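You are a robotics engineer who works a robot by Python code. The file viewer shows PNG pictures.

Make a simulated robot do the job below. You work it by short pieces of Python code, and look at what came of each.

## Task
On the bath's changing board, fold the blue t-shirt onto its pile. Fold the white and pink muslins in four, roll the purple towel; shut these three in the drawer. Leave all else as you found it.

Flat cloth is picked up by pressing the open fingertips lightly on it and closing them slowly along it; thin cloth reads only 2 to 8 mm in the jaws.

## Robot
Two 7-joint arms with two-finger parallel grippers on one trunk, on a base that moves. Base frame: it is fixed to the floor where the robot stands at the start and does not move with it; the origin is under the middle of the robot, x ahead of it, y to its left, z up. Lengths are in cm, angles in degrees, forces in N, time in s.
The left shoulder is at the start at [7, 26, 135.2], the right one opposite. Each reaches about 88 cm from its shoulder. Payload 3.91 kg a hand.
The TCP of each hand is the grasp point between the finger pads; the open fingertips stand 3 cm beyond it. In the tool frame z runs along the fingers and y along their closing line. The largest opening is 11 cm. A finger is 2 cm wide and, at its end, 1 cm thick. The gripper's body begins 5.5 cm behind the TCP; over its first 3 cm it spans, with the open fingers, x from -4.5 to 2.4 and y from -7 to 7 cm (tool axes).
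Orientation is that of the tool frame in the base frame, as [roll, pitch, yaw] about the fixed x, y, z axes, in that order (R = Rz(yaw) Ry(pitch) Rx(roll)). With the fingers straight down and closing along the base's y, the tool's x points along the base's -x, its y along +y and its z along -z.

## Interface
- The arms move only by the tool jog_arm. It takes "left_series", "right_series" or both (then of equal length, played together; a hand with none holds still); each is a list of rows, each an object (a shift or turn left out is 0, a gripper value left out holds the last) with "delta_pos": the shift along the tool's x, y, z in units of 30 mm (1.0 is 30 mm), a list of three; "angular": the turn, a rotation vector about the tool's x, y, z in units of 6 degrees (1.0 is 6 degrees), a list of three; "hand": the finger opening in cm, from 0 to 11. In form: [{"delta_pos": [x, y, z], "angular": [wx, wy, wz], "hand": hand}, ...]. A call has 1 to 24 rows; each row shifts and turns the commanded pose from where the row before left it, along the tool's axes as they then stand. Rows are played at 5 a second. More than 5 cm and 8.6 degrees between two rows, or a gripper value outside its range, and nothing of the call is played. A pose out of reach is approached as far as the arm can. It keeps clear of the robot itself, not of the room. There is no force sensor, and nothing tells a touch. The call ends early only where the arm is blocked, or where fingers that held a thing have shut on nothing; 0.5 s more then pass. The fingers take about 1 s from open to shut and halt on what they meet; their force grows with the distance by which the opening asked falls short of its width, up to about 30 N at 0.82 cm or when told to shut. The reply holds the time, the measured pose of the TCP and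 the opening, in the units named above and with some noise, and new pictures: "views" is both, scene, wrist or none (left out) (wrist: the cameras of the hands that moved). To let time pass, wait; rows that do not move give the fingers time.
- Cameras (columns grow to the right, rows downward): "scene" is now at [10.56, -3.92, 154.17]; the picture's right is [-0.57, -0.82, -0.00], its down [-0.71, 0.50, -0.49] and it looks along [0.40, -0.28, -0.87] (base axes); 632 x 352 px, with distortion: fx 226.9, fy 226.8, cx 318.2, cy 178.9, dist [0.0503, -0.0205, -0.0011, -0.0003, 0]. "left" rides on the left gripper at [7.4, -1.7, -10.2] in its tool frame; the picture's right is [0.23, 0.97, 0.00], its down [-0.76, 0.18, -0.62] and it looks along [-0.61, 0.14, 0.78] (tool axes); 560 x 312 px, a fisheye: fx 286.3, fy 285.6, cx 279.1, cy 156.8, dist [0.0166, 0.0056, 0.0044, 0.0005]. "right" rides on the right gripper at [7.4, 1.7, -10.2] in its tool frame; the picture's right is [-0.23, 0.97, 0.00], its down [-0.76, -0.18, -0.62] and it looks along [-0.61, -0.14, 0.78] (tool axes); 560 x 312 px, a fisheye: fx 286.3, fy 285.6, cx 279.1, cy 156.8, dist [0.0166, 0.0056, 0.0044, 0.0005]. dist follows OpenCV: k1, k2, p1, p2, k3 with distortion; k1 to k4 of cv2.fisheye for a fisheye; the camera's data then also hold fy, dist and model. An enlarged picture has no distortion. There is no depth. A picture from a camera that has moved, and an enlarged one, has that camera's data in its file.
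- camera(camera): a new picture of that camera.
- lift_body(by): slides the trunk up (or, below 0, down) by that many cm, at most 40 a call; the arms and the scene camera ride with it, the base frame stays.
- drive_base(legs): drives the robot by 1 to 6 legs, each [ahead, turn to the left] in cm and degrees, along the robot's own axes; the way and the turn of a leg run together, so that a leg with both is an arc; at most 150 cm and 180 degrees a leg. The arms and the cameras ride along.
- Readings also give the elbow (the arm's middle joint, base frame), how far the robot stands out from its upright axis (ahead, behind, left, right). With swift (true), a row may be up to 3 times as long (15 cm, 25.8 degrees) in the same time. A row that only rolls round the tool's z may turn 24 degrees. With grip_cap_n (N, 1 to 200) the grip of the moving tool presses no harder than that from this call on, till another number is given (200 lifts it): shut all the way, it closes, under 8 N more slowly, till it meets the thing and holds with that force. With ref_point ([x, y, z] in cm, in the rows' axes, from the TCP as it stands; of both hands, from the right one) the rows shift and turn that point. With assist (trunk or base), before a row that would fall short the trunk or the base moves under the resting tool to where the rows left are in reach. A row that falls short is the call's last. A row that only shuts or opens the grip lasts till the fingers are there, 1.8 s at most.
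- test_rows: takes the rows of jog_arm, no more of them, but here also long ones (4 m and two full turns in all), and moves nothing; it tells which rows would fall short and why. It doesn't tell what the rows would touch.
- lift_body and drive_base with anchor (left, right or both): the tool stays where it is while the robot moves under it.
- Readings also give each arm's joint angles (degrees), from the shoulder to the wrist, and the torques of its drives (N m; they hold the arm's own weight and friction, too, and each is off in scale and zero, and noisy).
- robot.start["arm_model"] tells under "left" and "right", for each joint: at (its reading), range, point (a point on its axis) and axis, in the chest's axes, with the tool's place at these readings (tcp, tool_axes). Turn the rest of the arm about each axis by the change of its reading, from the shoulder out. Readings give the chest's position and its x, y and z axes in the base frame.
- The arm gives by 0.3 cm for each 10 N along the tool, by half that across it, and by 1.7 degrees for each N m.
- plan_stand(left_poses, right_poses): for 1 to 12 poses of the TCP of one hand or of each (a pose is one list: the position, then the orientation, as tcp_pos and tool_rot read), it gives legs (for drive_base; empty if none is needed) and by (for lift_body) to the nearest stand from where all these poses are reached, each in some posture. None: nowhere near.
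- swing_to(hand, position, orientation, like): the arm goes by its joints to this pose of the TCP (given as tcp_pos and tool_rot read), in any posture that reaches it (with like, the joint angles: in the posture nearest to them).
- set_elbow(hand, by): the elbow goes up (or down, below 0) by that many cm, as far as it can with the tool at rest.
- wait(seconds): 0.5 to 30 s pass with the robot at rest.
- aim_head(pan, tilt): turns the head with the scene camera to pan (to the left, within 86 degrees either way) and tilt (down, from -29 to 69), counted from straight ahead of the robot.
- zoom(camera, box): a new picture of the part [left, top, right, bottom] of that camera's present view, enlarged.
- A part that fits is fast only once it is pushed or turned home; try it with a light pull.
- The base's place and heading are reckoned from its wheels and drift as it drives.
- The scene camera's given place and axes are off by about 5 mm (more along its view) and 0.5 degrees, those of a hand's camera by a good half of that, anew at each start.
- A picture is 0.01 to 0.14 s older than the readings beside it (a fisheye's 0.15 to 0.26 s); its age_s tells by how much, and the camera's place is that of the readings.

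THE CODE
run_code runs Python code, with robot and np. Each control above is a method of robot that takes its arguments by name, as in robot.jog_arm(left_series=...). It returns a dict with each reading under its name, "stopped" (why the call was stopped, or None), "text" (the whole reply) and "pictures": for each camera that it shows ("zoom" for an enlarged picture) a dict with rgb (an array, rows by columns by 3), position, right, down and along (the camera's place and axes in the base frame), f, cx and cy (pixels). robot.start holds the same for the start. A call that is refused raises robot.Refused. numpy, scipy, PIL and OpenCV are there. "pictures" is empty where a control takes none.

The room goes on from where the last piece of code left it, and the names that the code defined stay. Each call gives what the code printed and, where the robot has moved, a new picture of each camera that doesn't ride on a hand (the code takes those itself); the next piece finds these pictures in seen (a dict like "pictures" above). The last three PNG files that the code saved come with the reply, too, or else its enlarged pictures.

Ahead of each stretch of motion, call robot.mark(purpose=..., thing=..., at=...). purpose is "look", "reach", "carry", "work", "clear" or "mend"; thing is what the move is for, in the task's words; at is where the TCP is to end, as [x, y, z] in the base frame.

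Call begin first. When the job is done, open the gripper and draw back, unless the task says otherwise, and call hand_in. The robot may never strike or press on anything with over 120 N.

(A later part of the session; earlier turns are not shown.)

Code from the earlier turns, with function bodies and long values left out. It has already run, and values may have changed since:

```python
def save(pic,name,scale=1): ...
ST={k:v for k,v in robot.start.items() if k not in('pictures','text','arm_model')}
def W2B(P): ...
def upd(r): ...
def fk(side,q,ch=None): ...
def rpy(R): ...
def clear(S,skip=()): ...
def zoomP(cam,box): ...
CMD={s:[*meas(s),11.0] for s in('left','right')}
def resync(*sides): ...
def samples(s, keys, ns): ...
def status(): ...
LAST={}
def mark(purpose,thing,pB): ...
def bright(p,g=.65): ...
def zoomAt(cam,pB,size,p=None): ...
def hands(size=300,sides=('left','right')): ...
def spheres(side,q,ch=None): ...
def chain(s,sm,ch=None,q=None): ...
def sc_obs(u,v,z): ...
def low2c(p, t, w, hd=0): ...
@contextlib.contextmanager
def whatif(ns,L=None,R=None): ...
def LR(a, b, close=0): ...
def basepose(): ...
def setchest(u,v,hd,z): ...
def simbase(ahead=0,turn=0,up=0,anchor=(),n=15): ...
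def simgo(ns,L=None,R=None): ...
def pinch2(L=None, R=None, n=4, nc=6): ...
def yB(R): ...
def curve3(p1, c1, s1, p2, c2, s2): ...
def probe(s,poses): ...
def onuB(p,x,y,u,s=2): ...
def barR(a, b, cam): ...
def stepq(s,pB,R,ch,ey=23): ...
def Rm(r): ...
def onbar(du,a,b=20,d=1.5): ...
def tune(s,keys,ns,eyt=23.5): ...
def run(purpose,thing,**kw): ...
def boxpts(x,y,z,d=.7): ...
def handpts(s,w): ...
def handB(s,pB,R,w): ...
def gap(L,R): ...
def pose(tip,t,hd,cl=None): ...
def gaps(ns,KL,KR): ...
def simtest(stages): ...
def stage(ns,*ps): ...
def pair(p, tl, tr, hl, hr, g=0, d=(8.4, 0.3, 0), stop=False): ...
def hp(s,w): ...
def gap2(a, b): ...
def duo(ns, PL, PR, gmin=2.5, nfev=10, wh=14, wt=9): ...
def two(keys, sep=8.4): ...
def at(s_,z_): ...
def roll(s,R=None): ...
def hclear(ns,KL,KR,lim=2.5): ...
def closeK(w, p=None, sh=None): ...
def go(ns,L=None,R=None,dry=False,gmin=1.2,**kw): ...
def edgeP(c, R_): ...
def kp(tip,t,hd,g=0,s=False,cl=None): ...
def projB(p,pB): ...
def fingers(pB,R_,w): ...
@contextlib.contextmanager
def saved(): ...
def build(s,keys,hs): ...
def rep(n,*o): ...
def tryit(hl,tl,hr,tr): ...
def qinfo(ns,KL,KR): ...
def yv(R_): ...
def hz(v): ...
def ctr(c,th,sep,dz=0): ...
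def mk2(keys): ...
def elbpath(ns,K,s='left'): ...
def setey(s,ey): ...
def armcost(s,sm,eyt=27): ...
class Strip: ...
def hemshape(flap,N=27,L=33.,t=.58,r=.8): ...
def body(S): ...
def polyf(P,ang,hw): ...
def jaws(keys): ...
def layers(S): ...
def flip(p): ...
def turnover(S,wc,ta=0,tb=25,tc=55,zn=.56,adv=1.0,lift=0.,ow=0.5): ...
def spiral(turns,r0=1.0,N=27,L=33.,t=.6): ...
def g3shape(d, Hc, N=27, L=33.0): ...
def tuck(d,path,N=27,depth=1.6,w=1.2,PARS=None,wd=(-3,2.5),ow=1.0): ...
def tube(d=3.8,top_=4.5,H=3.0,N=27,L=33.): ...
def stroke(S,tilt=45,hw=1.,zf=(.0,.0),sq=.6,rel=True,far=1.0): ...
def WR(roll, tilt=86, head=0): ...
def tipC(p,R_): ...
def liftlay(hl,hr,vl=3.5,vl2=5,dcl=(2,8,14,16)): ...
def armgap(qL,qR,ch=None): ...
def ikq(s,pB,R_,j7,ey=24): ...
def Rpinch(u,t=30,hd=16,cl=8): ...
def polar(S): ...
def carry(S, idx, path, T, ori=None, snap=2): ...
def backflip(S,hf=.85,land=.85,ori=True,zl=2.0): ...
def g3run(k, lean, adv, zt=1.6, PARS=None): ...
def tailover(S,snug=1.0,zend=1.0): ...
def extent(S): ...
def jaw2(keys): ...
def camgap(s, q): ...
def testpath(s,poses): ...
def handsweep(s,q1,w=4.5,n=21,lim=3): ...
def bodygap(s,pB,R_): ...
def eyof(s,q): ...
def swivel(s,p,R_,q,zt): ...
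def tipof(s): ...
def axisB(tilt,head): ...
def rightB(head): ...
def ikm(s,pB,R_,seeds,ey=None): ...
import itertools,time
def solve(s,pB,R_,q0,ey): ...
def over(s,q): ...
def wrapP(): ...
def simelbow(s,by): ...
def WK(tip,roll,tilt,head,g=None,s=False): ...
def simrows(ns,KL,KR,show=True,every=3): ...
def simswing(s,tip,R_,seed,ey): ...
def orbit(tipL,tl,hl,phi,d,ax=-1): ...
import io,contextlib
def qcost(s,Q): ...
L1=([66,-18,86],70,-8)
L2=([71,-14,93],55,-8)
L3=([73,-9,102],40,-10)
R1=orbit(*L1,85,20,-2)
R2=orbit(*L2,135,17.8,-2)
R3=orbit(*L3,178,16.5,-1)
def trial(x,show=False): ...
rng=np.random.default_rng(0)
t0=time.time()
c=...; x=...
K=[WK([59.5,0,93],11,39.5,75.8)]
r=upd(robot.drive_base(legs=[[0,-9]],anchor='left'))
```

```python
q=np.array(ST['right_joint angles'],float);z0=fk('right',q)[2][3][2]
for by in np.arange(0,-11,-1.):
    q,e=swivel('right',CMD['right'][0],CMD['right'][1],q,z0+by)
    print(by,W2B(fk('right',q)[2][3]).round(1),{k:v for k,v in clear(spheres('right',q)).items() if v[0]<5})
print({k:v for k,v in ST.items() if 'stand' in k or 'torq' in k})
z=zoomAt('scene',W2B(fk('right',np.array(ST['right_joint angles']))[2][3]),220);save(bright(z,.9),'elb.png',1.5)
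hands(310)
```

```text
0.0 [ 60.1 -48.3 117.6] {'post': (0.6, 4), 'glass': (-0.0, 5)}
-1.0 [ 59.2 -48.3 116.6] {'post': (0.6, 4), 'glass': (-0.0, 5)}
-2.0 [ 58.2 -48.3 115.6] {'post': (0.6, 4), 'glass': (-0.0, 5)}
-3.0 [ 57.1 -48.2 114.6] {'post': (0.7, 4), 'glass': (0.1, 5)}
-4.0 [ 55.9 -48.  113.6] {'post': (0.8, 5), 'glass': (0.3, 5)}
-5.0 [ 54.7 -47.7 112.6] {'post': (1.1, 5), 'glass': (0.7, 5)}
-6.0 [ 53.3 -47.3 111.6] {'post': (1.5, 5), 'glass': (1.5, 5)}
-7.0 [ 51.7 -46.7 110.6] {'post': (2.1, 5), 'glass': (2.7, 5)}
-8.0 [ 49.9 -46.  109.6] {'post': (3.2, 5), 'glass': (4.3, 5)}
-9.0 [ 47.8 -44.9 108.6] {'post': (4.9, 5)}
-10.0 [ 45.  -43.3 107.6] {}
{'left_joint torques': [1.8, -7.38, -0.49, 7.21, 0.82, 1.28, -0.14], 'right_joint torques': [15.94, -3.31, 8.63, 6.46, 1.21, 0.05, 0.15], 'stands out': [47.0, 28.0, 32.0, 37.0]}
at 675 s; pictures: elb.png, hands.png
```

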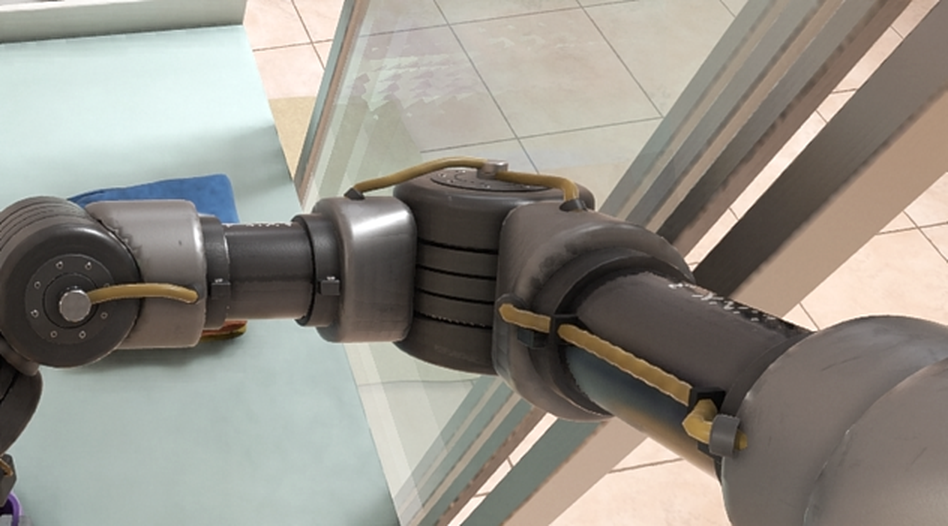

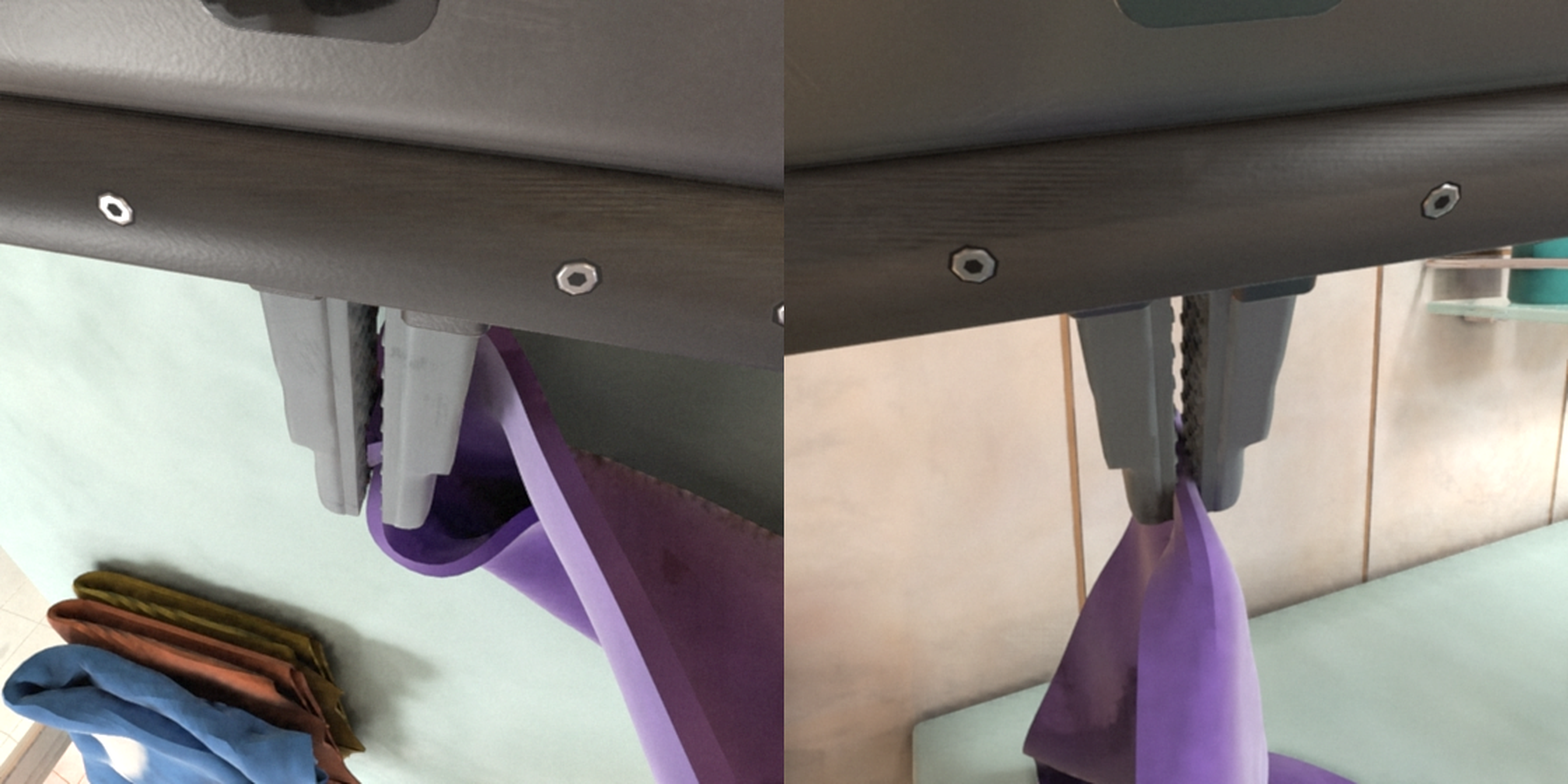

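```python
def showelb(by):
    q=np.array(ST['right_joint angles'],float);z0=fk('right',q)[2][3][2];o=[]
    for b in np.arange(0,by-.1,-2.):
        q,e=swivel('right',CMD['right'][0],CMD['right'][1],q,z0+b);c=clear(spheres('right',q));o.append((int(b),W2B(fk('right',q)[2][3]).round(0).astype(int).tolist(),min(c['post'][0],c['glass'][0])))
    print('   ',o,q.round(0),eyof('right',q));ST['right_joint angles']=q.tolist()
a=W2B(CMD['right'][1][:,2]);print(np.degrees(np.arccos(-a[2])),np.degrees(np.arctan2(a[1],a[0])))
for tip,t_,h_ in (([68,-5,100],40,62),([69,-4,100],42,56),([70,-5,101],44,54)):
  with saved():
    simrows([6],[WK([66,-18,85.5],-172,72,-8)],[WK(tip,13,t_,h_)],every=2)
    showelb(-10)
    simrows([7,7,8],[WK([68,-17,87],-172,68,-8),WK(L2[0],-172,*L2[1:]),WK(L3[0],-172,*L3[1:])],[WK(orbit([68,-17,87],68,-8,90,20,-2),15,58,45),WK(R2,25,64,30),WK(R3,30,52,33.5)],every=4)
```

```text
39.418534132917124 66.81888509179728
   1 L[-4, -1, -60, 64, 40, 11, -157] m3 el[23, 0, 105] R[48, 12, -79, 101, -45, -49, 71] m17 el[61, -48, 118] d20.6 ax-0.1 gap6.9 arm8.4
   3 L[-2, 0, -59, 69, 39, 3, -159] m4 el[23, 1, 105] R[50, 11, -78, 98, -45, -48, 71] m16 el[61, -47, 119] d19.7 ax-0.2 gap5.8 arm7.3
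   5 L[-1, 1, -58, 72, 38, -3, -160] m4 el[24, 2, 105] R[51, 11, -77, 96, -45, -48, 71] m16 el[62, -47, 119] d19.1 ax-0.3 gap5.2 arm6.5
   {'left': (0.0, {'board': (2.5, 14)}), 'right': (0.01, {'post': (0.7, 4), 'glass': (0.2, 5)})} steps [(1.4, 1.9), (1.2, 0.7)]
    [(0, [62, -47, 119], 1.4), (-2, [60, -47, 117], 1.7), (-4, [58, -46, 115], 2.1), (-6, [56, -45, 113], 2.8), (-8, [53, -44, 111], 4.6), (-10, [49, -42, 109], 7.3)] [ 24.  -2. -37.  95. -55. -64.  35.] 5.3
   3 L[0, 2, -58, 75, 37, -7, -161] m5 el[25, 2, 105] R[17, 8, -35, 114, -45, -64, 35] m10 el[46, -49, 108] d19.3 ax-1.3 gap6.8 arm9.7
   7 L[1, 3, -57, 80, 35, -15, -162] m6 el[25, 3, 105] R[7, 15, -33, 125, -17, -61, 13] m15 el[40, -55, 107] d19.7 ax-2.1 gap8.0 arm11.5
  11 L[4, 5, -54, 91, 32, -34, -166] m7 el[27, 5, 105] R[-3, 16, -29, 127, 2, -54, -10] m15 el[34, -56, 106] d18.3 ax-2.1 gap8.0 arm11.6
  15 L[8, 6, -50, 101, 29, -54, -168] m8 el[30, 6, 106] R[-5, 14, -28, 128, 7, -56, -20] m14 el[32, -55, 106] d16.9 ax-2.1 gap7.7 arm9.9
  19 L[11, 4, -39, 109, 18, -75, -169] m7 el[32, 6, 106] R[-3, 13, -31, 131, 6, -68, -22] m13 el[33, -54, 106] d16.1 ax-1.5 gap8.0 arm10.2
  21 L[12, 2, -34, 111, 14, -80, -171] m6 el[33, 5, 106] R[-3, 13, -32, 132, 4, -72, -21] m13 el[34, -54, 106] d16.5 ax-1.0 gap8.0 arm10.8
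   {'left': (0.01, {}), 'right': (0.0, {'post': (2.6, 5)})} steps [(1.7, 2.3), (2.5, 4.1)]
   1 L[-4, -1, -60, 64, 40, 11, -157] m3 el[23, 0, 105] R[48, 12, -79, 101, -43, -51, 71] m16 el[60, -48, 118] d20.9 ax0.2 gap6.4 arm8.1
   3 L[-2, 0, -59, 69, 39, 3, -159] m4 el[23, 1, 105] R[48, 10, -78, 98, -41, -52, 71] m16 el[61, -47, 118] d20.4 ax0.4 gap4.7 arm6.5
   5 L[-1, 1, -58, 72, 38, -3, -160] m4 el[24, 2, 105] R[49, 9, -78, 95, -39, -53, 70] m15 el[61, -46, 119] d20.1 ax0.5 gap3.6 arm5.4
   {'left': (0.0, {'board': (2.5, 14)}), 'right': (0.01, {'post': (0.8, 4), 'glass': (0.2, 5)})} steps [(1.4, 1.9), (1.4, 2.0)]
    [(0, [61, -46, 119], 2.1), (-2, [59, -46, 117], 2.4), (-4, [57, -46, 115], 2.7), (-6, [55, -45, 113], 3.5), (-8, [51, -44, 111], 5.0), (-10, [47, -42, 109], 8.2)] [ 22.  -2. -41.  95. -36. -66.  24.] 4.1
   3 L[0, 2, -58, 75, 37, -7, -161] m5 el[25, 2, 105] R[15, 6, -35, 113, -36, -65, 26] m9 el[44, -48, 107] d19.5 ax-0.9 gap6.9 arm9.5
   7 L[1, 3, -57, 80, 35, -15, -162] m6 el[25, 3, 105] R[6, 15, -32, 125, -19, -61, 14] m14 el[40, -55, 106] d19.7 ax-2.1 gap8.0 arm11.5
  11 L[4, 5, -54, 91, 32, -34, -166] m7 el[27, 5, 105] R[-4, 15, -27, 127, 1, -54, -10] m15 el[33, -56, 106] d18.3 ax-2.1 gap8.0 arm11.6
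  15 L[8, 6, -50, 101, 29, -54, -168] m8 el[30, 6, 106] R[-6, 12, -27, 128, 6, -56, -20] m13 el[32, -55, 106] d16.9 ax-2.1 gap7.7 arm9.9
  19 L[11, 4, -39, 109, 18, -75, -169] m7 el[32, 6, 106] R[-4, 11, -29, 131, 4, -68, -22] m12 el[33, -54, 105] d16.1 ax-1.5 gap8.0 arm10.2
  21 L[12, 2, -34, 111, 14, -80, -171] m6 el[33, 5, 106] R[-3, 12, -30, 132, 2, -72, -21] m12 el[33, -54, 105] d16.5 ax-1.0 gap8.0 arm10.8
   {'left': (0.01, {}), 'right': (0.0, {})} steps [(1.7, 2.3), (2.6, 3.2)]
   1 L[-4, -1, -60, 64, 40, 11, -157] m3 el[23, 0, 105] R[47, 12, -79, 102, -42, -51, 71] m17 el[60, -48, 118] d21.0 ax0.5 gap6.7 arm8.3
   3 L[-2, 0, -59, 69, 39, 3, -159] m4 el[23, 1, 105] R[48, 12, -78, 99, -39, -53, 70] m16 el[61, -48, 118] d20.7 ax1.0 gap5.3 arm7.1
   5 L[-1, 1, -58, 72, 38, -3, -160] m4 el[24, 2, 105] R[49, 11, -77, 98, -36, -54, 70] m16 el[61, -47, 119] d20.5 ax1.3 gap4.4 arm6.2
   {'left': (0.0, {'board': (2.5, 14)}), 'right': (0.01, {'post': (0.6, 4), 'glass': (0.1, 5)})} steps [(1.4, 1.9), (1.5, 2.5)]
    [(0, [61, -47, 119], 1.0), (-2, [59, -47, 117], 1.1), (-4, [57, -47, 115], 1.4), (-6, [55, -46, 113], 2.2), (-8, [52, -45, 111], 3.8), (-10, [47, -43, 109], 6.8)] [ 22.  -0. -41.  98. -34. -65.  25.] 5.6
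   3 L[0, 2, -58, 75, 37, -7, -161] m5 el[25, 2, 105] R[16, 8, -37, 114, -34, -65, 27] m10 el[45, -49, 107] d19.8 ax-0.6 gap7.2 arm9.8
   7 L[1, 3, -57, 80, 35, -15, -162] m6 el[25, 3, 105] R[8, 16, -34, 125, -18, -61, 15] m15 el[41, -55, 107] d19.7 ax-2.2 gap8.0 arm11.5
  11 L[4, 5, -54, 91, 32, -34, -166] m7 el[27, 5, 105] R[-3, 16, -29, 127, 3, -54, -10] m16 el[34, -57, 106] d18.3 ax-2.1 gap8.0 arm11.6
  15 L[8, 6, -50, 101, 29, -54, -168] m8 el[30, 6, 106] R[-5, 14, -29, 128, 8, -56, -20] m14 el[33, -56, 106] d16.9 ax-2.1 gap7.7 arm9.9
  19 L[11, 4, -39, 109, 18, -75, -169] m7 el[32, 6, 106] R[-3, 13, -31, 131, 6, -68, -22] m13 el[33, -55, 106] d16.1 ax-1.5 gap8.0 arm10.2
  21 L[12, 2, -34, 111, 14, -80, -171] m6 el[33, 5, 106] R[-2, 13, -32, 132, 5, -72, -21] m13 el[34, -54, 106] d16.5 ax-1.0 gap8.0 arm10.8
   {'left': (0.01, {}), 'right': (0.0, {'post': (2.9, 5)})} steps [(1.7, 2.3), (2.4, 2.7)]
at 675 s; pictures: none, as the robot has not moved
```

```python
KL=[WK([66,-18,85.5],-172,72,-8)];KR=[WK([69.5,-3.2,100],13,40.5,56)]
with saved():
    simrows([6],KL,KR,every=2);showelb(-9.5)
mark('work','purple towel',KR[0][0])
go([6],L=KL,R=KR,force=True)
with saved(): showelb(-9.5)
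```

```text
1 L[-4, -1, -60, 64, 40, 11, -157] m3 el[23, 0, 105] R[48, 11, -79, 100, -44, -51, 72] m16 el[60, -47, 118] d21.1 ax0.3 gap6.5 arm8.2
   3 L[-2, 0, -59, 69, 39, 3, -159] m4 el[23, 1, 105] R[49, 9, -77, 95, -43, -51, 72] m15 el[61, -46, 119] d20.9 ax0.6 gap5.0 arm6.8
   5 L[-1, 1, -58, 72, 38, -3, -160] m4 el[24, 2, 105] R[50, 7, -77, 92, -43, -52, 72] m14 el[61, -44, 119] d20.8 ax0.9 gap3.9 arm5.8
   {'left': (0.0, {'board': (2.5, 14)}), 'right': (0.01, {'post': (0.9, 4), 'glass': (0.4, 5)})} steps [(1.4, 1.9), (1.5, 1.9)]
    [(0, [61, -44, 119], 3.2), (-2, [59, -44, 117], 3.4), (-4, [57, -44, 115], 3.9), (-6, [55, -44, 113], 4.6), (-8, [52, -42, 111], 6.2)] [ 30.   1. -49.  92. -43. -63.  41.] 7.3
rows 6 max step 1.5 cm 1.9 deg
  left q [-1, 1, -58, 72, 38, -3, -160] ikerr 0.00 dq 4 maxJ5 41 elb [ 24.   2. 105.] {'board': (2.5, 14)}
  right q [50, 7, -77, 92, -43, -52, 72] ikerr 0.01 dq 2 maxJ5 44 elb [ 61. -44. 119.] {'post': (0.9, 4), 'glass': (0.4, 5)}
  test: every row is in reach
L [ 63.16 -17.51  86.34] err [-0.01  0.09 -0.09] 0.5 w 0.44 q [-1, 2, -58, 72, 38, -3, -160] elb [ 24.   2. 105.] {}
R [ 68.43  -4.78 102.3 ] err [0.02 0.04 0.02] 0.3 w 0.44 q [50, 7, -76, 92, -43, -52, 72] elb [ 61. -44. 119.] {'glass': (3.2, 4)}
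  t 676.1 chest [ 20.43 -23.44 142.85]
    [(0, [61, -44, 119], 3.2), (-2, [59, -44, 117], 3.5), (-4, [57, -44, 115], 4.0), (-6, [55, -43, 113], 4.8), (-8, [51, -42, 111], 6.4)] [ 29.   0. -48.  92. -43. -64.  39.] 6.9
at 676 s; pictures: scene
```

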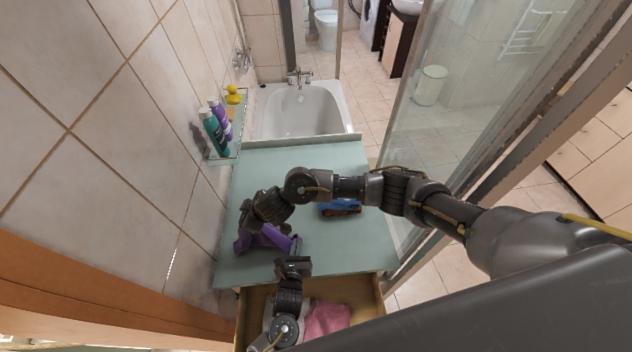

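```python
r=upd(robot.set_elbow(hand='right',by=-10.0));print(r['stopped']);status()
La=([68,-17,87],68,-8)
KL=[WK(La[0],-172,*La[1:]),WK(L2[0],-172,*L2[1:])];KR=[WK(orbit(*La,90,20,-2),15,58,45),WK(R2,25,64,30)]
with saved():
    simrows([8,7],KL,KR,every=2)
    simrows([8],[WK(L3[0],-172,*L3[1:])],[WK(R3,30,52,33.5)],every=2)
hands(310)
```

```text
None
L [ 63.13 -17.52  86.35] err [-0.05  0.08 -0.08] 0.5 w 0.44 q [-1, 2, -58, 72, 38, -3, -160] elb [ 24.   2. 105.] {}
R [ 68.42  -4.85 102.27] err [ 0.01 -0.04 -0.01] 0.3 w 0.44 q [24, -3, -41, 93, -39, -67, 27] elb [ 48. -41. 110.] {}
  t 679.4 chest [ 20.41 -23.44 142.9 ]
   1 L[-1, 1, -58, 73, 38, -4, -160] m5 el[24, 2, 105] R[22, 0, -40, 100, -39, -67, 28] m6 el[47, -43, 109] d20.0 ax0.3 gap5.0 arm6.5
   3 L[0, 2, -58, 74, 37, -6, -160] m5 el[25, 2, 105] R[18, 5, -37, 110, -38, -66, 30] m9 el[46, -47, 108] d19.7 ax-0.5 gap7.0 arm8.6
   5 L[0, 2, -58, 76, 37, -9, -161] m5 el[25, 3, 105] R[15, 11, -36, 118, -34, -64, 29] m12 el[45, -51, 107] d20.0 ax-1.4 gap7.6 arm10.6
   7 L[1, 3, -57, 78, 36, -13, -161] m6 el[25, 3, 105] R[10, 15, -35, 124, -24, -62, 21] m15 el[42, -54, 107] d20.1 ax-2.0 gap8.0 arm11.5
   9 L[2, 4, -56, 83, 35, -20, -163] m6 el[26, 4, 105] R[5, 17, -34, 126, -11, -59, 8] m16 el[39, -56, 107] d18.9 ax-2.4 gap8.0 arm11.3
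  11 L[3, 5, -55, 90, 33, -31, -165] m7 el[27, 5, 105] R[0, 16, -32, 127, 0, -57, -5] m15 el[36, -56, 106] d17.8 ax-2.4 gap8.0 arm11.3
  13 L[5, 6, -53, 95, 32, -41, -167] m8 el[28, 6, 105] R[-4, 16, -30, 127, 6, -54, -14] m15 el[34, -56, 106] d17.7 ax-2.1 gap8.0 arm10.8
  14 L[6, 6, -52, 96, 31, -44, -167] m8 el[28, 6, 105] R[-5, 16, -29, 127, 7, -53, -16] m15 el[33, -57, 106] d17.9 ax-2.0 gap8.0 arm10.9
   {'left': (0.01, {}), 'right': (0.0, {'post': (2.7, 5)})} steps [(1.5, 2.4), (2.4, 3.0)]
   1 L[7, 6, -50, 100, 30, -52, -168] m8 el[29, 6, 106] R[-4, 15, -30, 128, 7, -57, -17] m15 el[33, -56, 106] d16.8 ax-2.3 gap7.9 arm10.1
   3 L[10, 7, -47, 105, 25, -63, -168] m8 el[31, 7, 106] R[-3, 15, -31, 130, 6, -63, -18] m14 el[34, -56, 106] d16.0 ax-2.3 gap7.6 arm9.7
   5 L[11, 5, -40, 109, 18, -74, -167] m8 el[32, 6, 106] R[-3, 14, -32, 131, 5, -68, -20] m14 el[34, -55, 106] d16.0 ax-1.7 gap8.0 arm10.2
   7 L[12, 2, -34, 110, 13, -80, -170] m6 el[33, 5, 106] R[-2, 13, -33, 132, 5, -72, -21] m13 el[34, -55, 106] d16.5 ax-1.0 gap8.0 arm10.8
   {'left': (0.0, {}), 'right': (0.01, {})} steps [(1.8, 2.4), (0.7, 2.2)]
at 680 s; pictures: scene, hands.png
```

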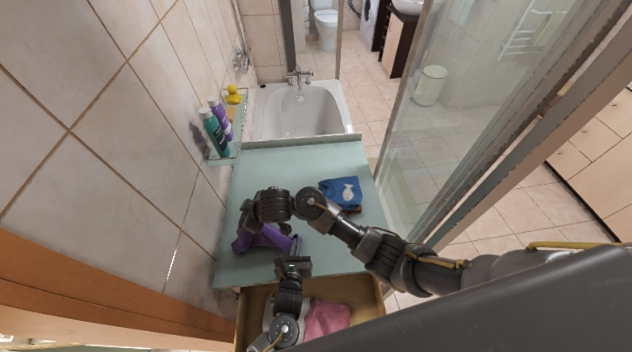

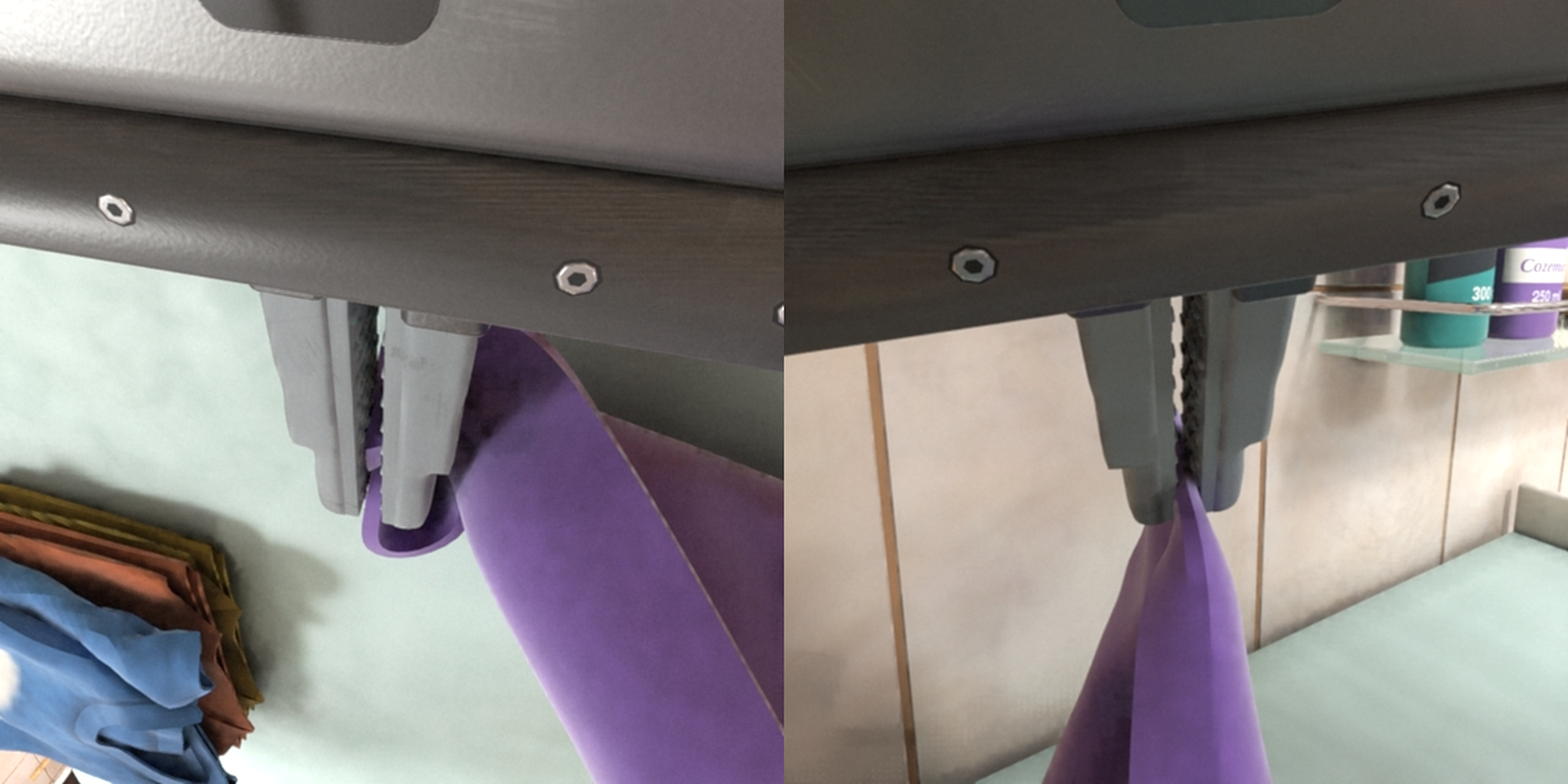

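```python
z=zoomAt('scene',[67,-6,84],150);save(bright(z,.8),'tw.png',1.8)
a=flip(zoomP('right',[0,0,560,312]));b=zoomP('left',[0,0,560,312])
save(np.vstack([bright(a,.85),bright(b,.85)]),'full.png',1.3)
```

```text
at 680 s; pictures: tw.png, full.png
```

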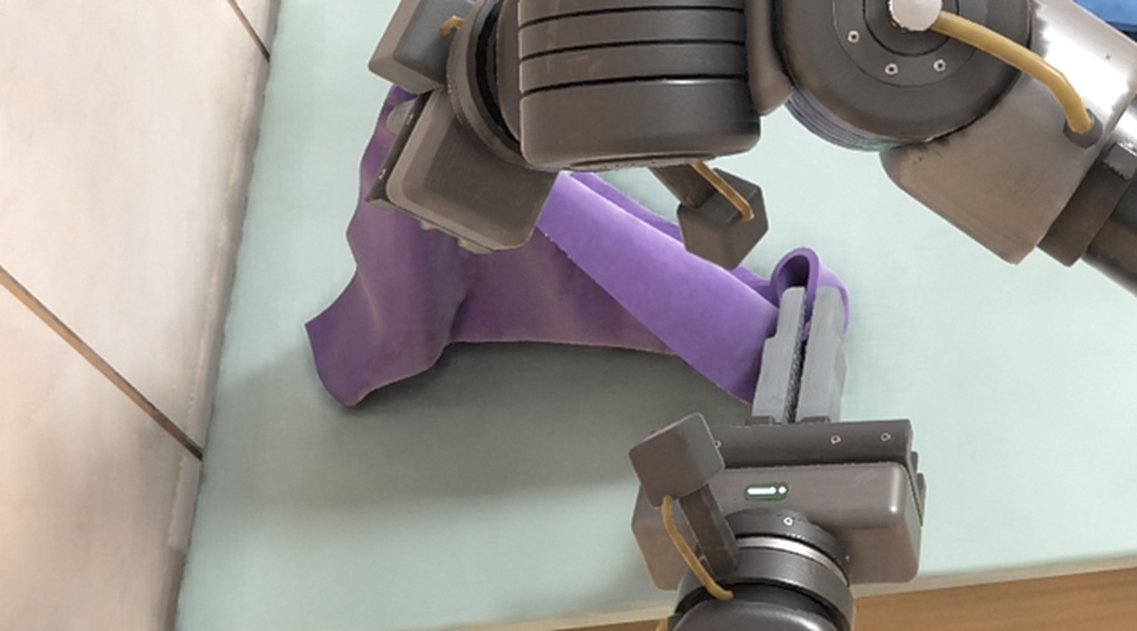

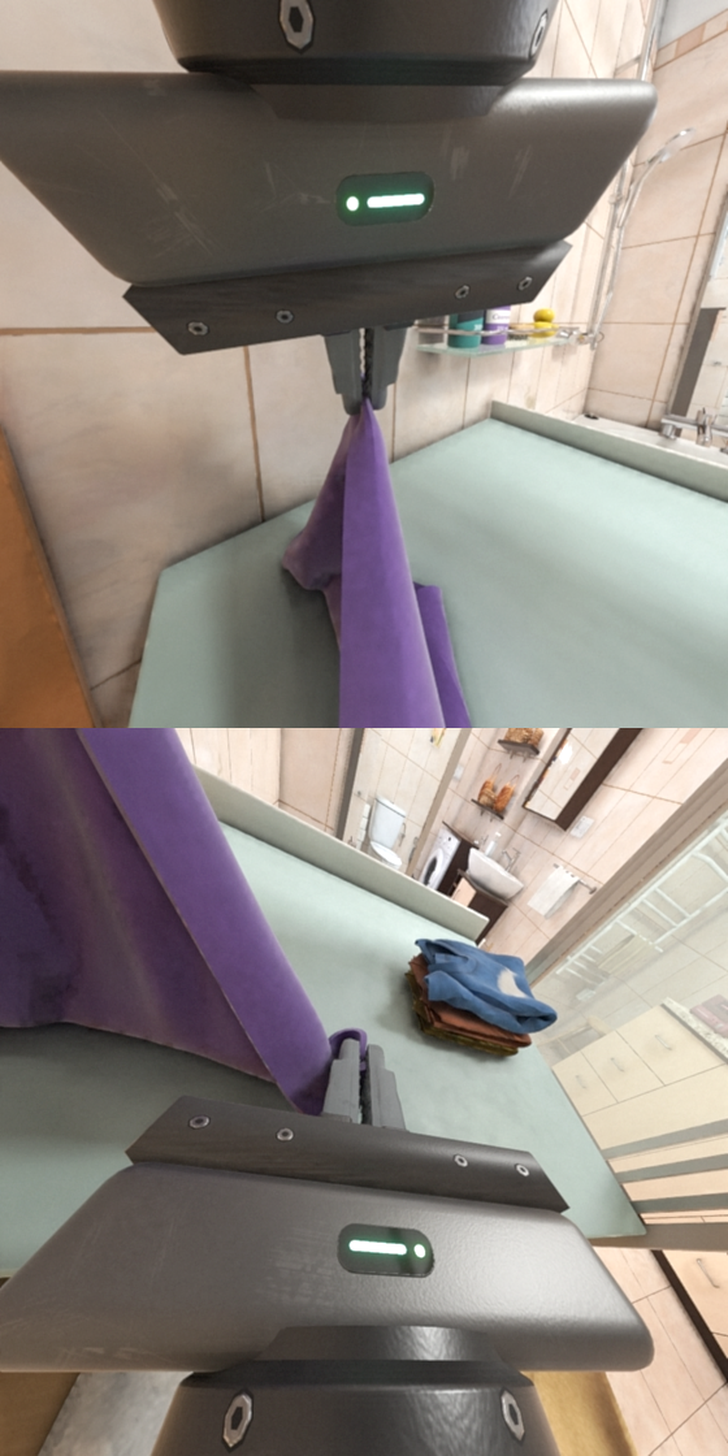

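```python
KL=[WK(La[0],-172,*La[1:]),WK(L2[0],-172,*L2[1:])];KR=[WK(orbit(*La,90,20,-2),15,58,45),WK(R2,25,64,30)]
mark('work','purple towel',KR[-1][0])
go([8,7],L=KL,R=KR,quiet=True)
def look3(pB,size=150):
    z=zoomAt('scene',pB,size);LAST['s']=z;save(bright(z,.8),'tw.png',1.8)
    a=flip(zoomP('right',[0,0,560,312]));b=zoomP('left',[0,0,560,312]);LAST['fr']=a;LAST['fl']=b
    save(np.vstack([bright(a,.85),bright(b,.85)]),'full.png',1.3)
look3([70,-16,92])
```

```text
L [ 68.63 -13.58  94.7 ] err [ 0.07  0.08 -0.02] 0.4 w 0.44 q [13, 11, -64, 96, 35, -47, -156] elb [ 32.  10. 106.] {}
R [ 69.2  -28.18 108.06] err [ 0.01 -0.05 -0.01] 0.2 w 0.41 q [-5, 15, -28, 127, 7, -53, -17] elb [ 32. -56. 106.] {}
  t 683.5 chest [ 20.43 -23.46 142.84]
at 686 s; pictures: scene, tw.png, full.png
```

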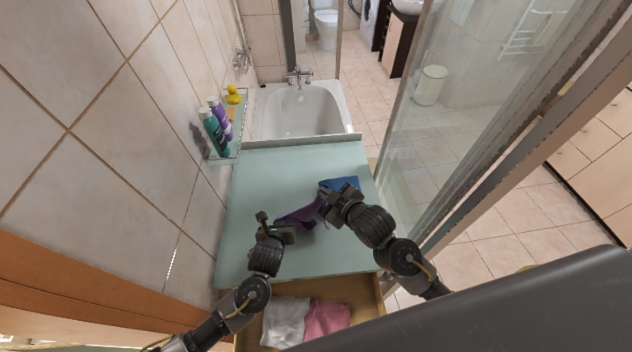

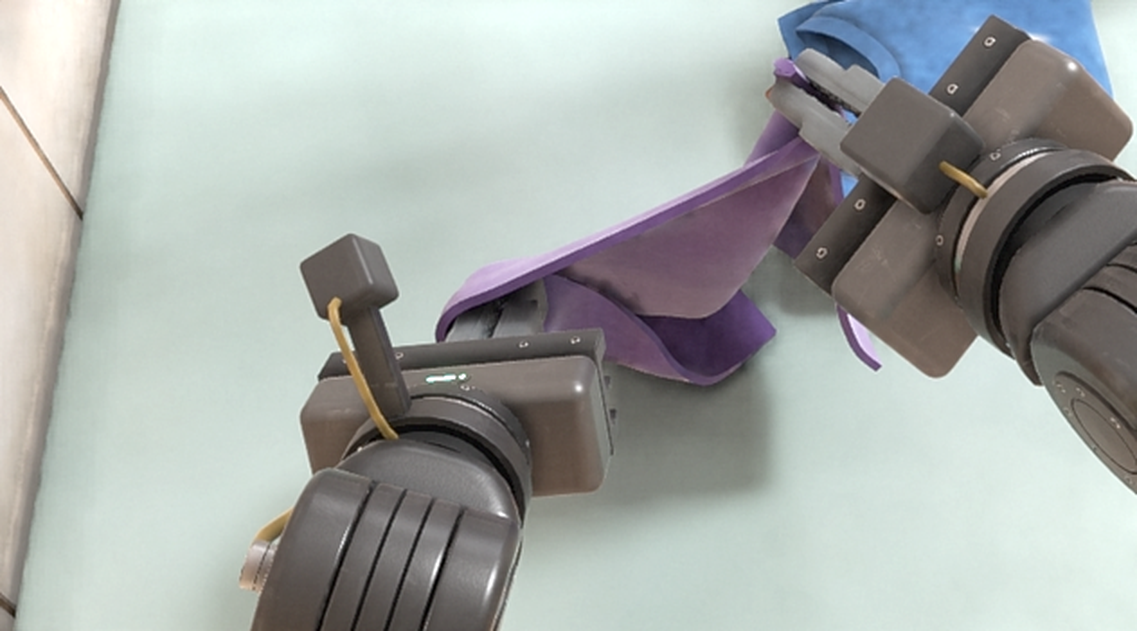

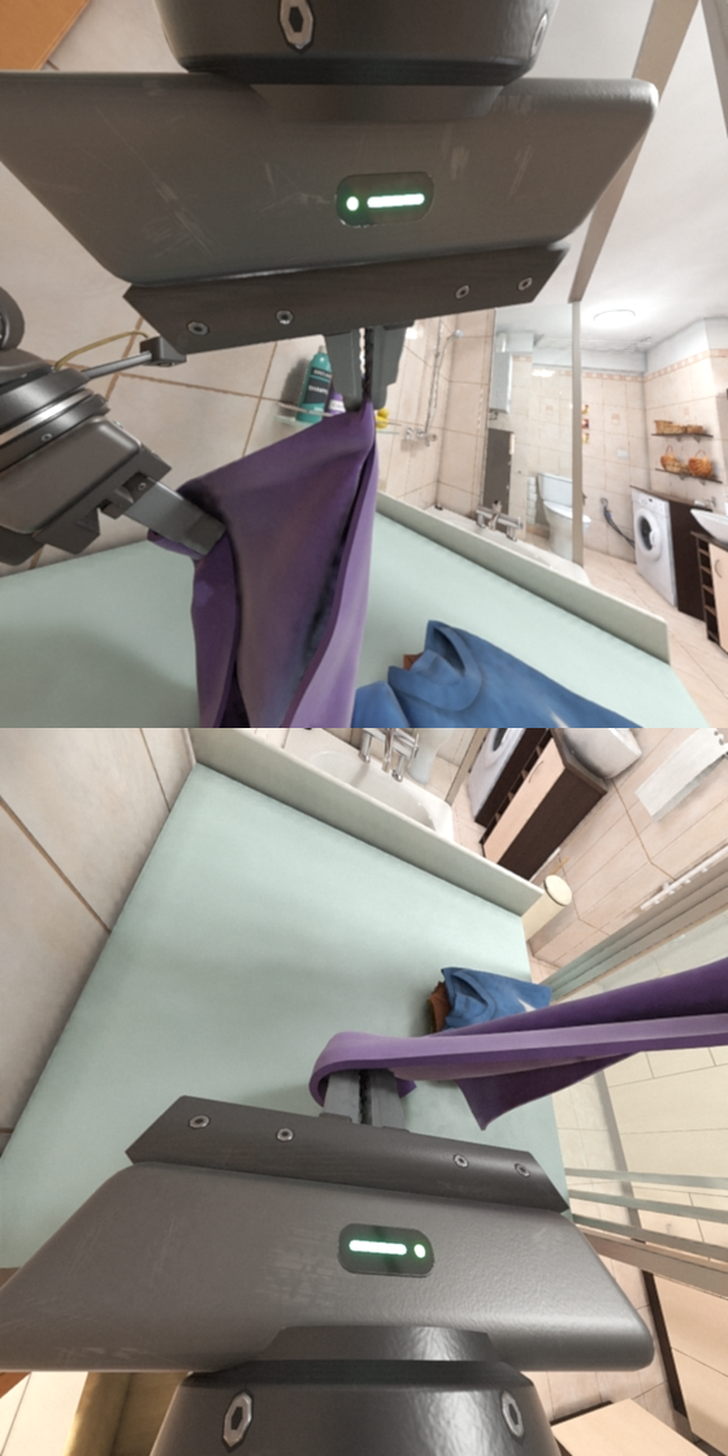

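```python
print(eyof('left',np.array(ST['left_joint angles'])),{k:v for k,v in clear(spheres('left',np.array(ST['left_joint angles']))).items() if v[0]<9})
for tip,tl,hl,ro,ey in (([72.5,-11,102.5],38,-12,-165,23.5),([72.5,-11,102.5],38,-15,-165,23.5),([74,-11,102],36,-14,-165,23.5),([74,-11,102],38,-18,-168,24.5),([74,-11,102],40,-18,-168,24.5)):
    with saved(): simswing('left',tip,WR(ro,tl,hl),[10,0,-28,108,0,-80,-160],ey)
```

```text
11.0 {'wall': (3.5, 5)}
  swing left [  15.   -1.  -42.  109.   41.  -84. -185.] 0.01 [ 35.   3. 107.] {'wall': (3.2, 5)} gap 7.2
      [71, -14, 93] d18 ax-2 m11 | [72, -13, 94] d17 ax-2 m10 | [72, -13, 96] d17 ax-3 m9 | [73, -12, 97] d16 ax-3 m8 | [73, -12, 98] d16 ax-2 m7 | [73, -12, 99] d16 ax-2 m6 | [73, -11, 100] d16 ax-1 m6 | [73, -11, 101] d16 ax1 m5 | [73, -11, 102] d16 ax2 m4
  swing left [  15.   -3.  -19.  109.  -52.  -83. -117.] 0.07 [ 36.   3. 107.] {'wall': (3.0, 5)} gap 4.4
      [71, -14, 93] d18 ax-2 m11 | [72, -16, 94] d16 ax-2 m10 | [72, -17, 96] d14 ax-2 m9 | [73, -18, 97] d13 ax-1 m8 | [73, -17, 98] d12 ax-0 m7 | [73, -17, 100] d12 ax1 m6 | [73, -15, 101] d13 ax2 m5 | [73, -13, 102] d14 ax2 m4 | [73, -11, 102] d17 ax3 m4
  swing left [  21.   -2.  -19.  103.  -67.  -83. -100.] 0.01 [ 39.   4. 109.] {'wall': (1.4, 5)} gap 4.2
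      [71, -14, 93] d18 ax-2 m11 | [72, -16, 94] d16 ax-2 m10 | [73, -17, 95] d14 ax-2 m9 | [73, -18, 97] d12 ax-2 m8 | [74, -18, 98] d12 ax-1 m8 | [74, -17, 99] d12 ax-1 m7 | [74, -16, 100] d13 ax0 m6 | [74, -14, 101] d14 ax1 m6 | [74, -11, 102] d16 ax1 m5
  swing left [  20.   -1.  -19.  104.  -63.  -78. -110.] 0.01 [ 38.   5. 108.] {'wall': (1.3, 5)} gap 4.6
      [71, -14, 93] d18 ax-2 m11 | [72, -16, 94] d16 ax-2 m10 | [73, -17, 96] d14 ax-2 m9 | [74, -18, 97] d13 ax-2 m9 | [74, -17, 98] d12 ax-1 m8 | [74, -17, 99] d12 ax-0 m8 | [74, -15, 100] d13 ax1 m7 | [74, -13, 101] d15 ax1 m6 | [74, -11, 102] d17 ax2 m6
  swing left [  15.   -1.  -20.  106.  -45.  -77. -127.] 0.02 [ 36.   4. 107.] {'wall': (2.6, 5)} gap 5.4
      [71, -14, 93] d18 ax-2 m11 | [72, -15, 94] d16 ax-2 m10 | [73, -16, 96] d14 ax-2 m9 | [73, -17, 97] d13 ax-1 m8 | [74, -16, 98] d13 ax-1 m8 | [74, -16, 99] d13 ax0 m7 | [74, -15, 100] d14 ax1 m6 | [74, -13, 101] d15 ax2 m6 | [74, -11, 102] d17 ax2 m5
at 686 s; pictures: none, as the robot has not moved
```

```python
q=np.array(ST['left_joint angles'],float);print(W2B(fk('left',q)[2][3]).round(2),W2B(np.array(ST['left_elbow'])).round(2) if 'left_elbow' in ST else [k for k in ST])
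for ey in (30,28,26,24,22,20):
    q,e=solve('left',W2B(CMD['left'][0]),CMD['left'][1],q,ey);print(ey,q.round(0),W2B(fk('left',q)[2][3]).round(2),eyof('left',q))
for ey in (None,23):
  for L3_,hr in ((([72,-11,102.5],39,-12),33),(([72,-12,102.5],39,-16),33)):
    with saved():
        if ey: ST['left_joint angles']=solve('left',W2B(CMD['left'][0]),CMD['left'][1],ST['left_joint angles'],ey)[0].tolist()
        R3_=orbit(*L3_,172,16.3,-1);print(ey,R3_.round(1))
        simrows([8],[WK(L3_[0],-172,*L3_[1:])],[WK(R3_,30,54,hr)],every=2)
```

```text
[ 31.74   9.69 106.48] [ 31.74   9.74 106.5 ]
30 [  12.   10.  -62.   96.   36.  -47. -159.] [ 31.09   8.85 106.19] 10.3
28 [   7.    7.  -55.   96.   32.  -44. -165.] [ 28.84   6.42 105.48] 8.3
26 [   3.    3.  -48.   97.   29.  -43. -171.] [ 27.1    4.09 105.12] 6.3
24 [   0.    0.  -42.   97.   27.  -41. -175.] [ 25.72   1.82 105.02] 4.3
22 [  -2.   -3.  -37.   97.   24.  -40. -180.] [ 24.62  -0.4  105.11] 2.3
20 [  -4.   -7.  -32.   97.   21.  -39. -184.] [ 23.75  -2.58 105.36] 0.3
None [ 67.3 -26.5 107.8]
   1 L[15, 12, -63, 101, 33, -55, -157] m12 el[33, 10, 107] R[-5, 15, -28, 129, 5, -57, -17] m15 el[33, -56, 106] d17.0 ax-2.3 gap7.9 arm10.2
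   3 L[16, 12, -57, 106, 24, -66, -155] m12 el[34, 11, 107] R[-4, 16, -29, 132, 4, -62, -16] m15 el[33, -57, 106] d16.1 ax-2.2 gap7.7 arm9.8
   5 L[14, 8, -44, 110, 10, -76, -155] m9 el[34, 8, 107] R[-3, 17, -31, 134, 2, -68, -14] m16 el[34, -57, 106] d16.0 ax-1.6 gap8.0 arm10.1
   7 L[13, 3, -36, 112, 3, -83, -160] m6 el[34, 5, 106] R[-1, 19, -33, 136, 0, -72, -10] m17 el[36, -58, 107] d16.3 ax-1.0 gap8.0 arm10.7
   {'left': (0.01, {'wall': (1.3, 5)}), 'right': (0.0, {})} steps [(1.7, 2.6), (0.7, 1.9)]
None [ 66.2 -27.1 107.8]
   1 L[15, 12, -62, 101, 32, -55, -157] m12 el[33, 10, 107] R[-5, 15, -28, 130, 6, -57, -17] m15 el[33, -56, 106] d16.9 ax-2.3 gap8.0 arm10.2
   3 L[16, 12, -55, 106, 19, -66, -153] m12 el[34, 11, 107] R[-5, 16, -29, 133, 4, -62, -17] m15 el[33, -57, 106] d16.0 ax-2.3 gap7.6 arm10.0
   5 L[13, 6, -39, 110, -2, -76, -152] m8 el[33, 7, 106] R[-5, 17, -30, 136, 3, -68, -16] m16 el[33, -57, 106] d16.0 ax-1.7 gap8.0 arm10.6
   7 L[11, -2, -28, 111, -11, -82, -158] m4 el[33, 2, 106] R[-4, 18, -32, 137, 2, -71, -15] m17 el[34, -58, 106] d16.3 ax-1.0 gap8.0 arm11.3
   {'left': (0.01, {'wall': (1.4, 5)}), 'right': (0.0, {})} steps [(1.7, 2.8), (0.8, 1.9)]
23 [ 67.3 -26.5 107.8]
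   1 L[2, 0, -41, 101, 27, -50, -178] m4 el[27, 2, 105] R[-5, 15, -28, 129, 5, -57, -17] m15 el[33, -56, 106] d17.0 ax-2.3 gap7.9 arm10.2
   3 L[6, 2, -43, 106, 28, -63, -177] m6 el[29, 4, 105] R[-4, 16, -29, 132, 4, -62, -16] m15 el[33, -57, 106] d16.1 ax-2.2 gap7.7 arm9.8
   5 L[11, 2, -42, 110, 27, -76, -177] m6 el[32, 4, 106] R[-3, 17, -31, 134, 2, -68, -14] m16 el[34, -57, 106] d16.0 ax-1.6 gap8.0 arm10.1
   7 L[13, 2, -40, 111, 25, -83, -177] m5 el[34, 4, 107] R[-1, 19, -33, 136, 0, -72, -10] m17 el[36, -58, 107] d16.3 ax-1.0 gap8.0 arm10.7
   {'left': (0.0, {}), 'right': (0.0, {})} steps [(1.7, 2.6), (0.7, 1.9)]
23 [ 66.2 -27.1 107.8]
   1 L[2, 0, -41, 101, 25, -50, -178] m4 el[27, 2, 105] R[-5, 15, -28, 130, 6, -57, -17] m15 el[33, -56, 106] d16.9 ax-2.3 gap8.0 arm10.2
   3 L[6, 1, -41, 106, 23, -63, -177] m5 el[29, 3, 105] R[-5, 16, -29, 133, 4, -62, -17] m15 el[33, -57, 106] d16.0 ax-2.3 gap7.6 arm10.0
   5 L[9, 0, -36, 110, 17, -75, -177] m4 el[31, 3, 106] R[-5, 17, -30, 136, 3, -68, -16] m16 el[33, -57, 106] d16.0 ax-1.7 gap8.0 arm10.6
   7 L[10, -3, -32, 111, 12, -82, -177] m3 el[33, 2, 106] R[-4, 18, -32, 137, 2, -71, -15] m17 el[34, -58, 106] d16.3 ax-1.0 gap8.0 arm11.3
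   {'left': (0.0, {}), 'right': (0.0, {})} steps [(1.7, 2.8), (0.8, 1.9)]
at 686 s; pictures: none, as the robot has not moved
```

```python
r=upd(robot.set_elbow(hand='left',by=-1.2));print(r['stopped']);status()
L3=([73,-11,102.5],39,-12);R3=orbit(*L3,172,15.6,-1);print(R3)
KL=[WK(L3[0],-145,*L3[1:])];KR=[WK(R3,30,54,33)]
with saved(): simrows([9],KL,KR,every=2)
```

```text
None
L [ 68.59 -13.64  94.7 ] err [ 0.02  0.02 -0.02] 0.4 w 0.44 q [7, 7, -55, 96, 32, -45, -164] elb [ 29.   7. 106.] {}
R [ 69.13 -28.18 108.05] err [-0.07 -0.05 -0.02] 0.3 w 0.41 q [-5, 15, -28, 127, 7, -53, -17] elb [ 32. -56. 106.] {}
  t 688.2 chest [ 20.35 -23.54 142.81]
[ 68.36 -25.81 107.75]
   1 L[8, 6, -52, 100, 32, -52, -163] m8 el[30, 6, 106] R[-4, 15, -28, 129, 5, -56, -16] m15 el[33, -56, 106] d17.0 ax-2.4 gap7.9 arm9.9
   3 L[9, 5, -48, 104, 30, -62, -161] m7 el[31, 5, 106] R[-3, 15, -29, 130, 4, -61, -16] m15 el[34, -56, 106] d16.0 ax-2.6 gap7.6 arm9.2
   5 L[11, 2, -43, 107, 29, -72, -159] m6 el[32, 4, 106] R[-2, 16, -30, 132, 1, -66, -14] m15 el[35, -57, 106] d15.5 ax-2.1 gap7.2 arm9.3
   7 L[13, 0, -39, 109, 29, -80, -158] m4 el[34, 3, 106] R[1, 18, -32, 133, -2, -71, -9] m17 el[37, -58, 106] d15.5 ax-1.3 gap7.9 arm10.0
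   8 L[13, -1, -38, 109, 30, -82, -157] m4 el[34, 3, 107] R[2, 20, -34, 134, -4, -72, -6] m17 el[37, -58, 107] d15.6 ax-1.0 gap8.0 arm10.3
   {'left': (0.0, {}), 'right': (0.0, {})} steps [(1.5, 4.1), (0.5, 1.7)]
at 688 s; pictures: scene
```

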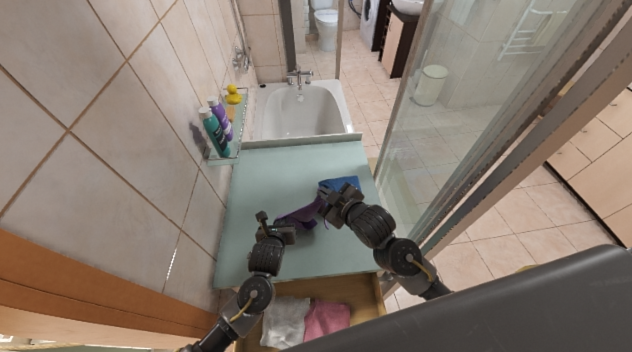

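```python
mark('work','purple towel',KL[0][0])
go([9],L=KL,R=KR,quiet=True)
look3([70,-16,96])
```

```text
L [ 71.18 -10.71 104.68] err [ 0.03 -0.1  -0.15] 0.6 w 0.41 q [13, 0, -36, 110, 16, -82, -145] elb [ 34.   4. 107.] {}
R [ 66.43 -27.07 109.44] err [ 0.11  0.06 -0.08] 0.5 w 0.44 q [1, 18, -33, 134, -1, -71, -10] elb [ 37. -58. 106.] {}
  t 690.9 chest [ 20.5  -23.53 142.82]
at 693 s; pictures: scene, tw.png, full.png
```

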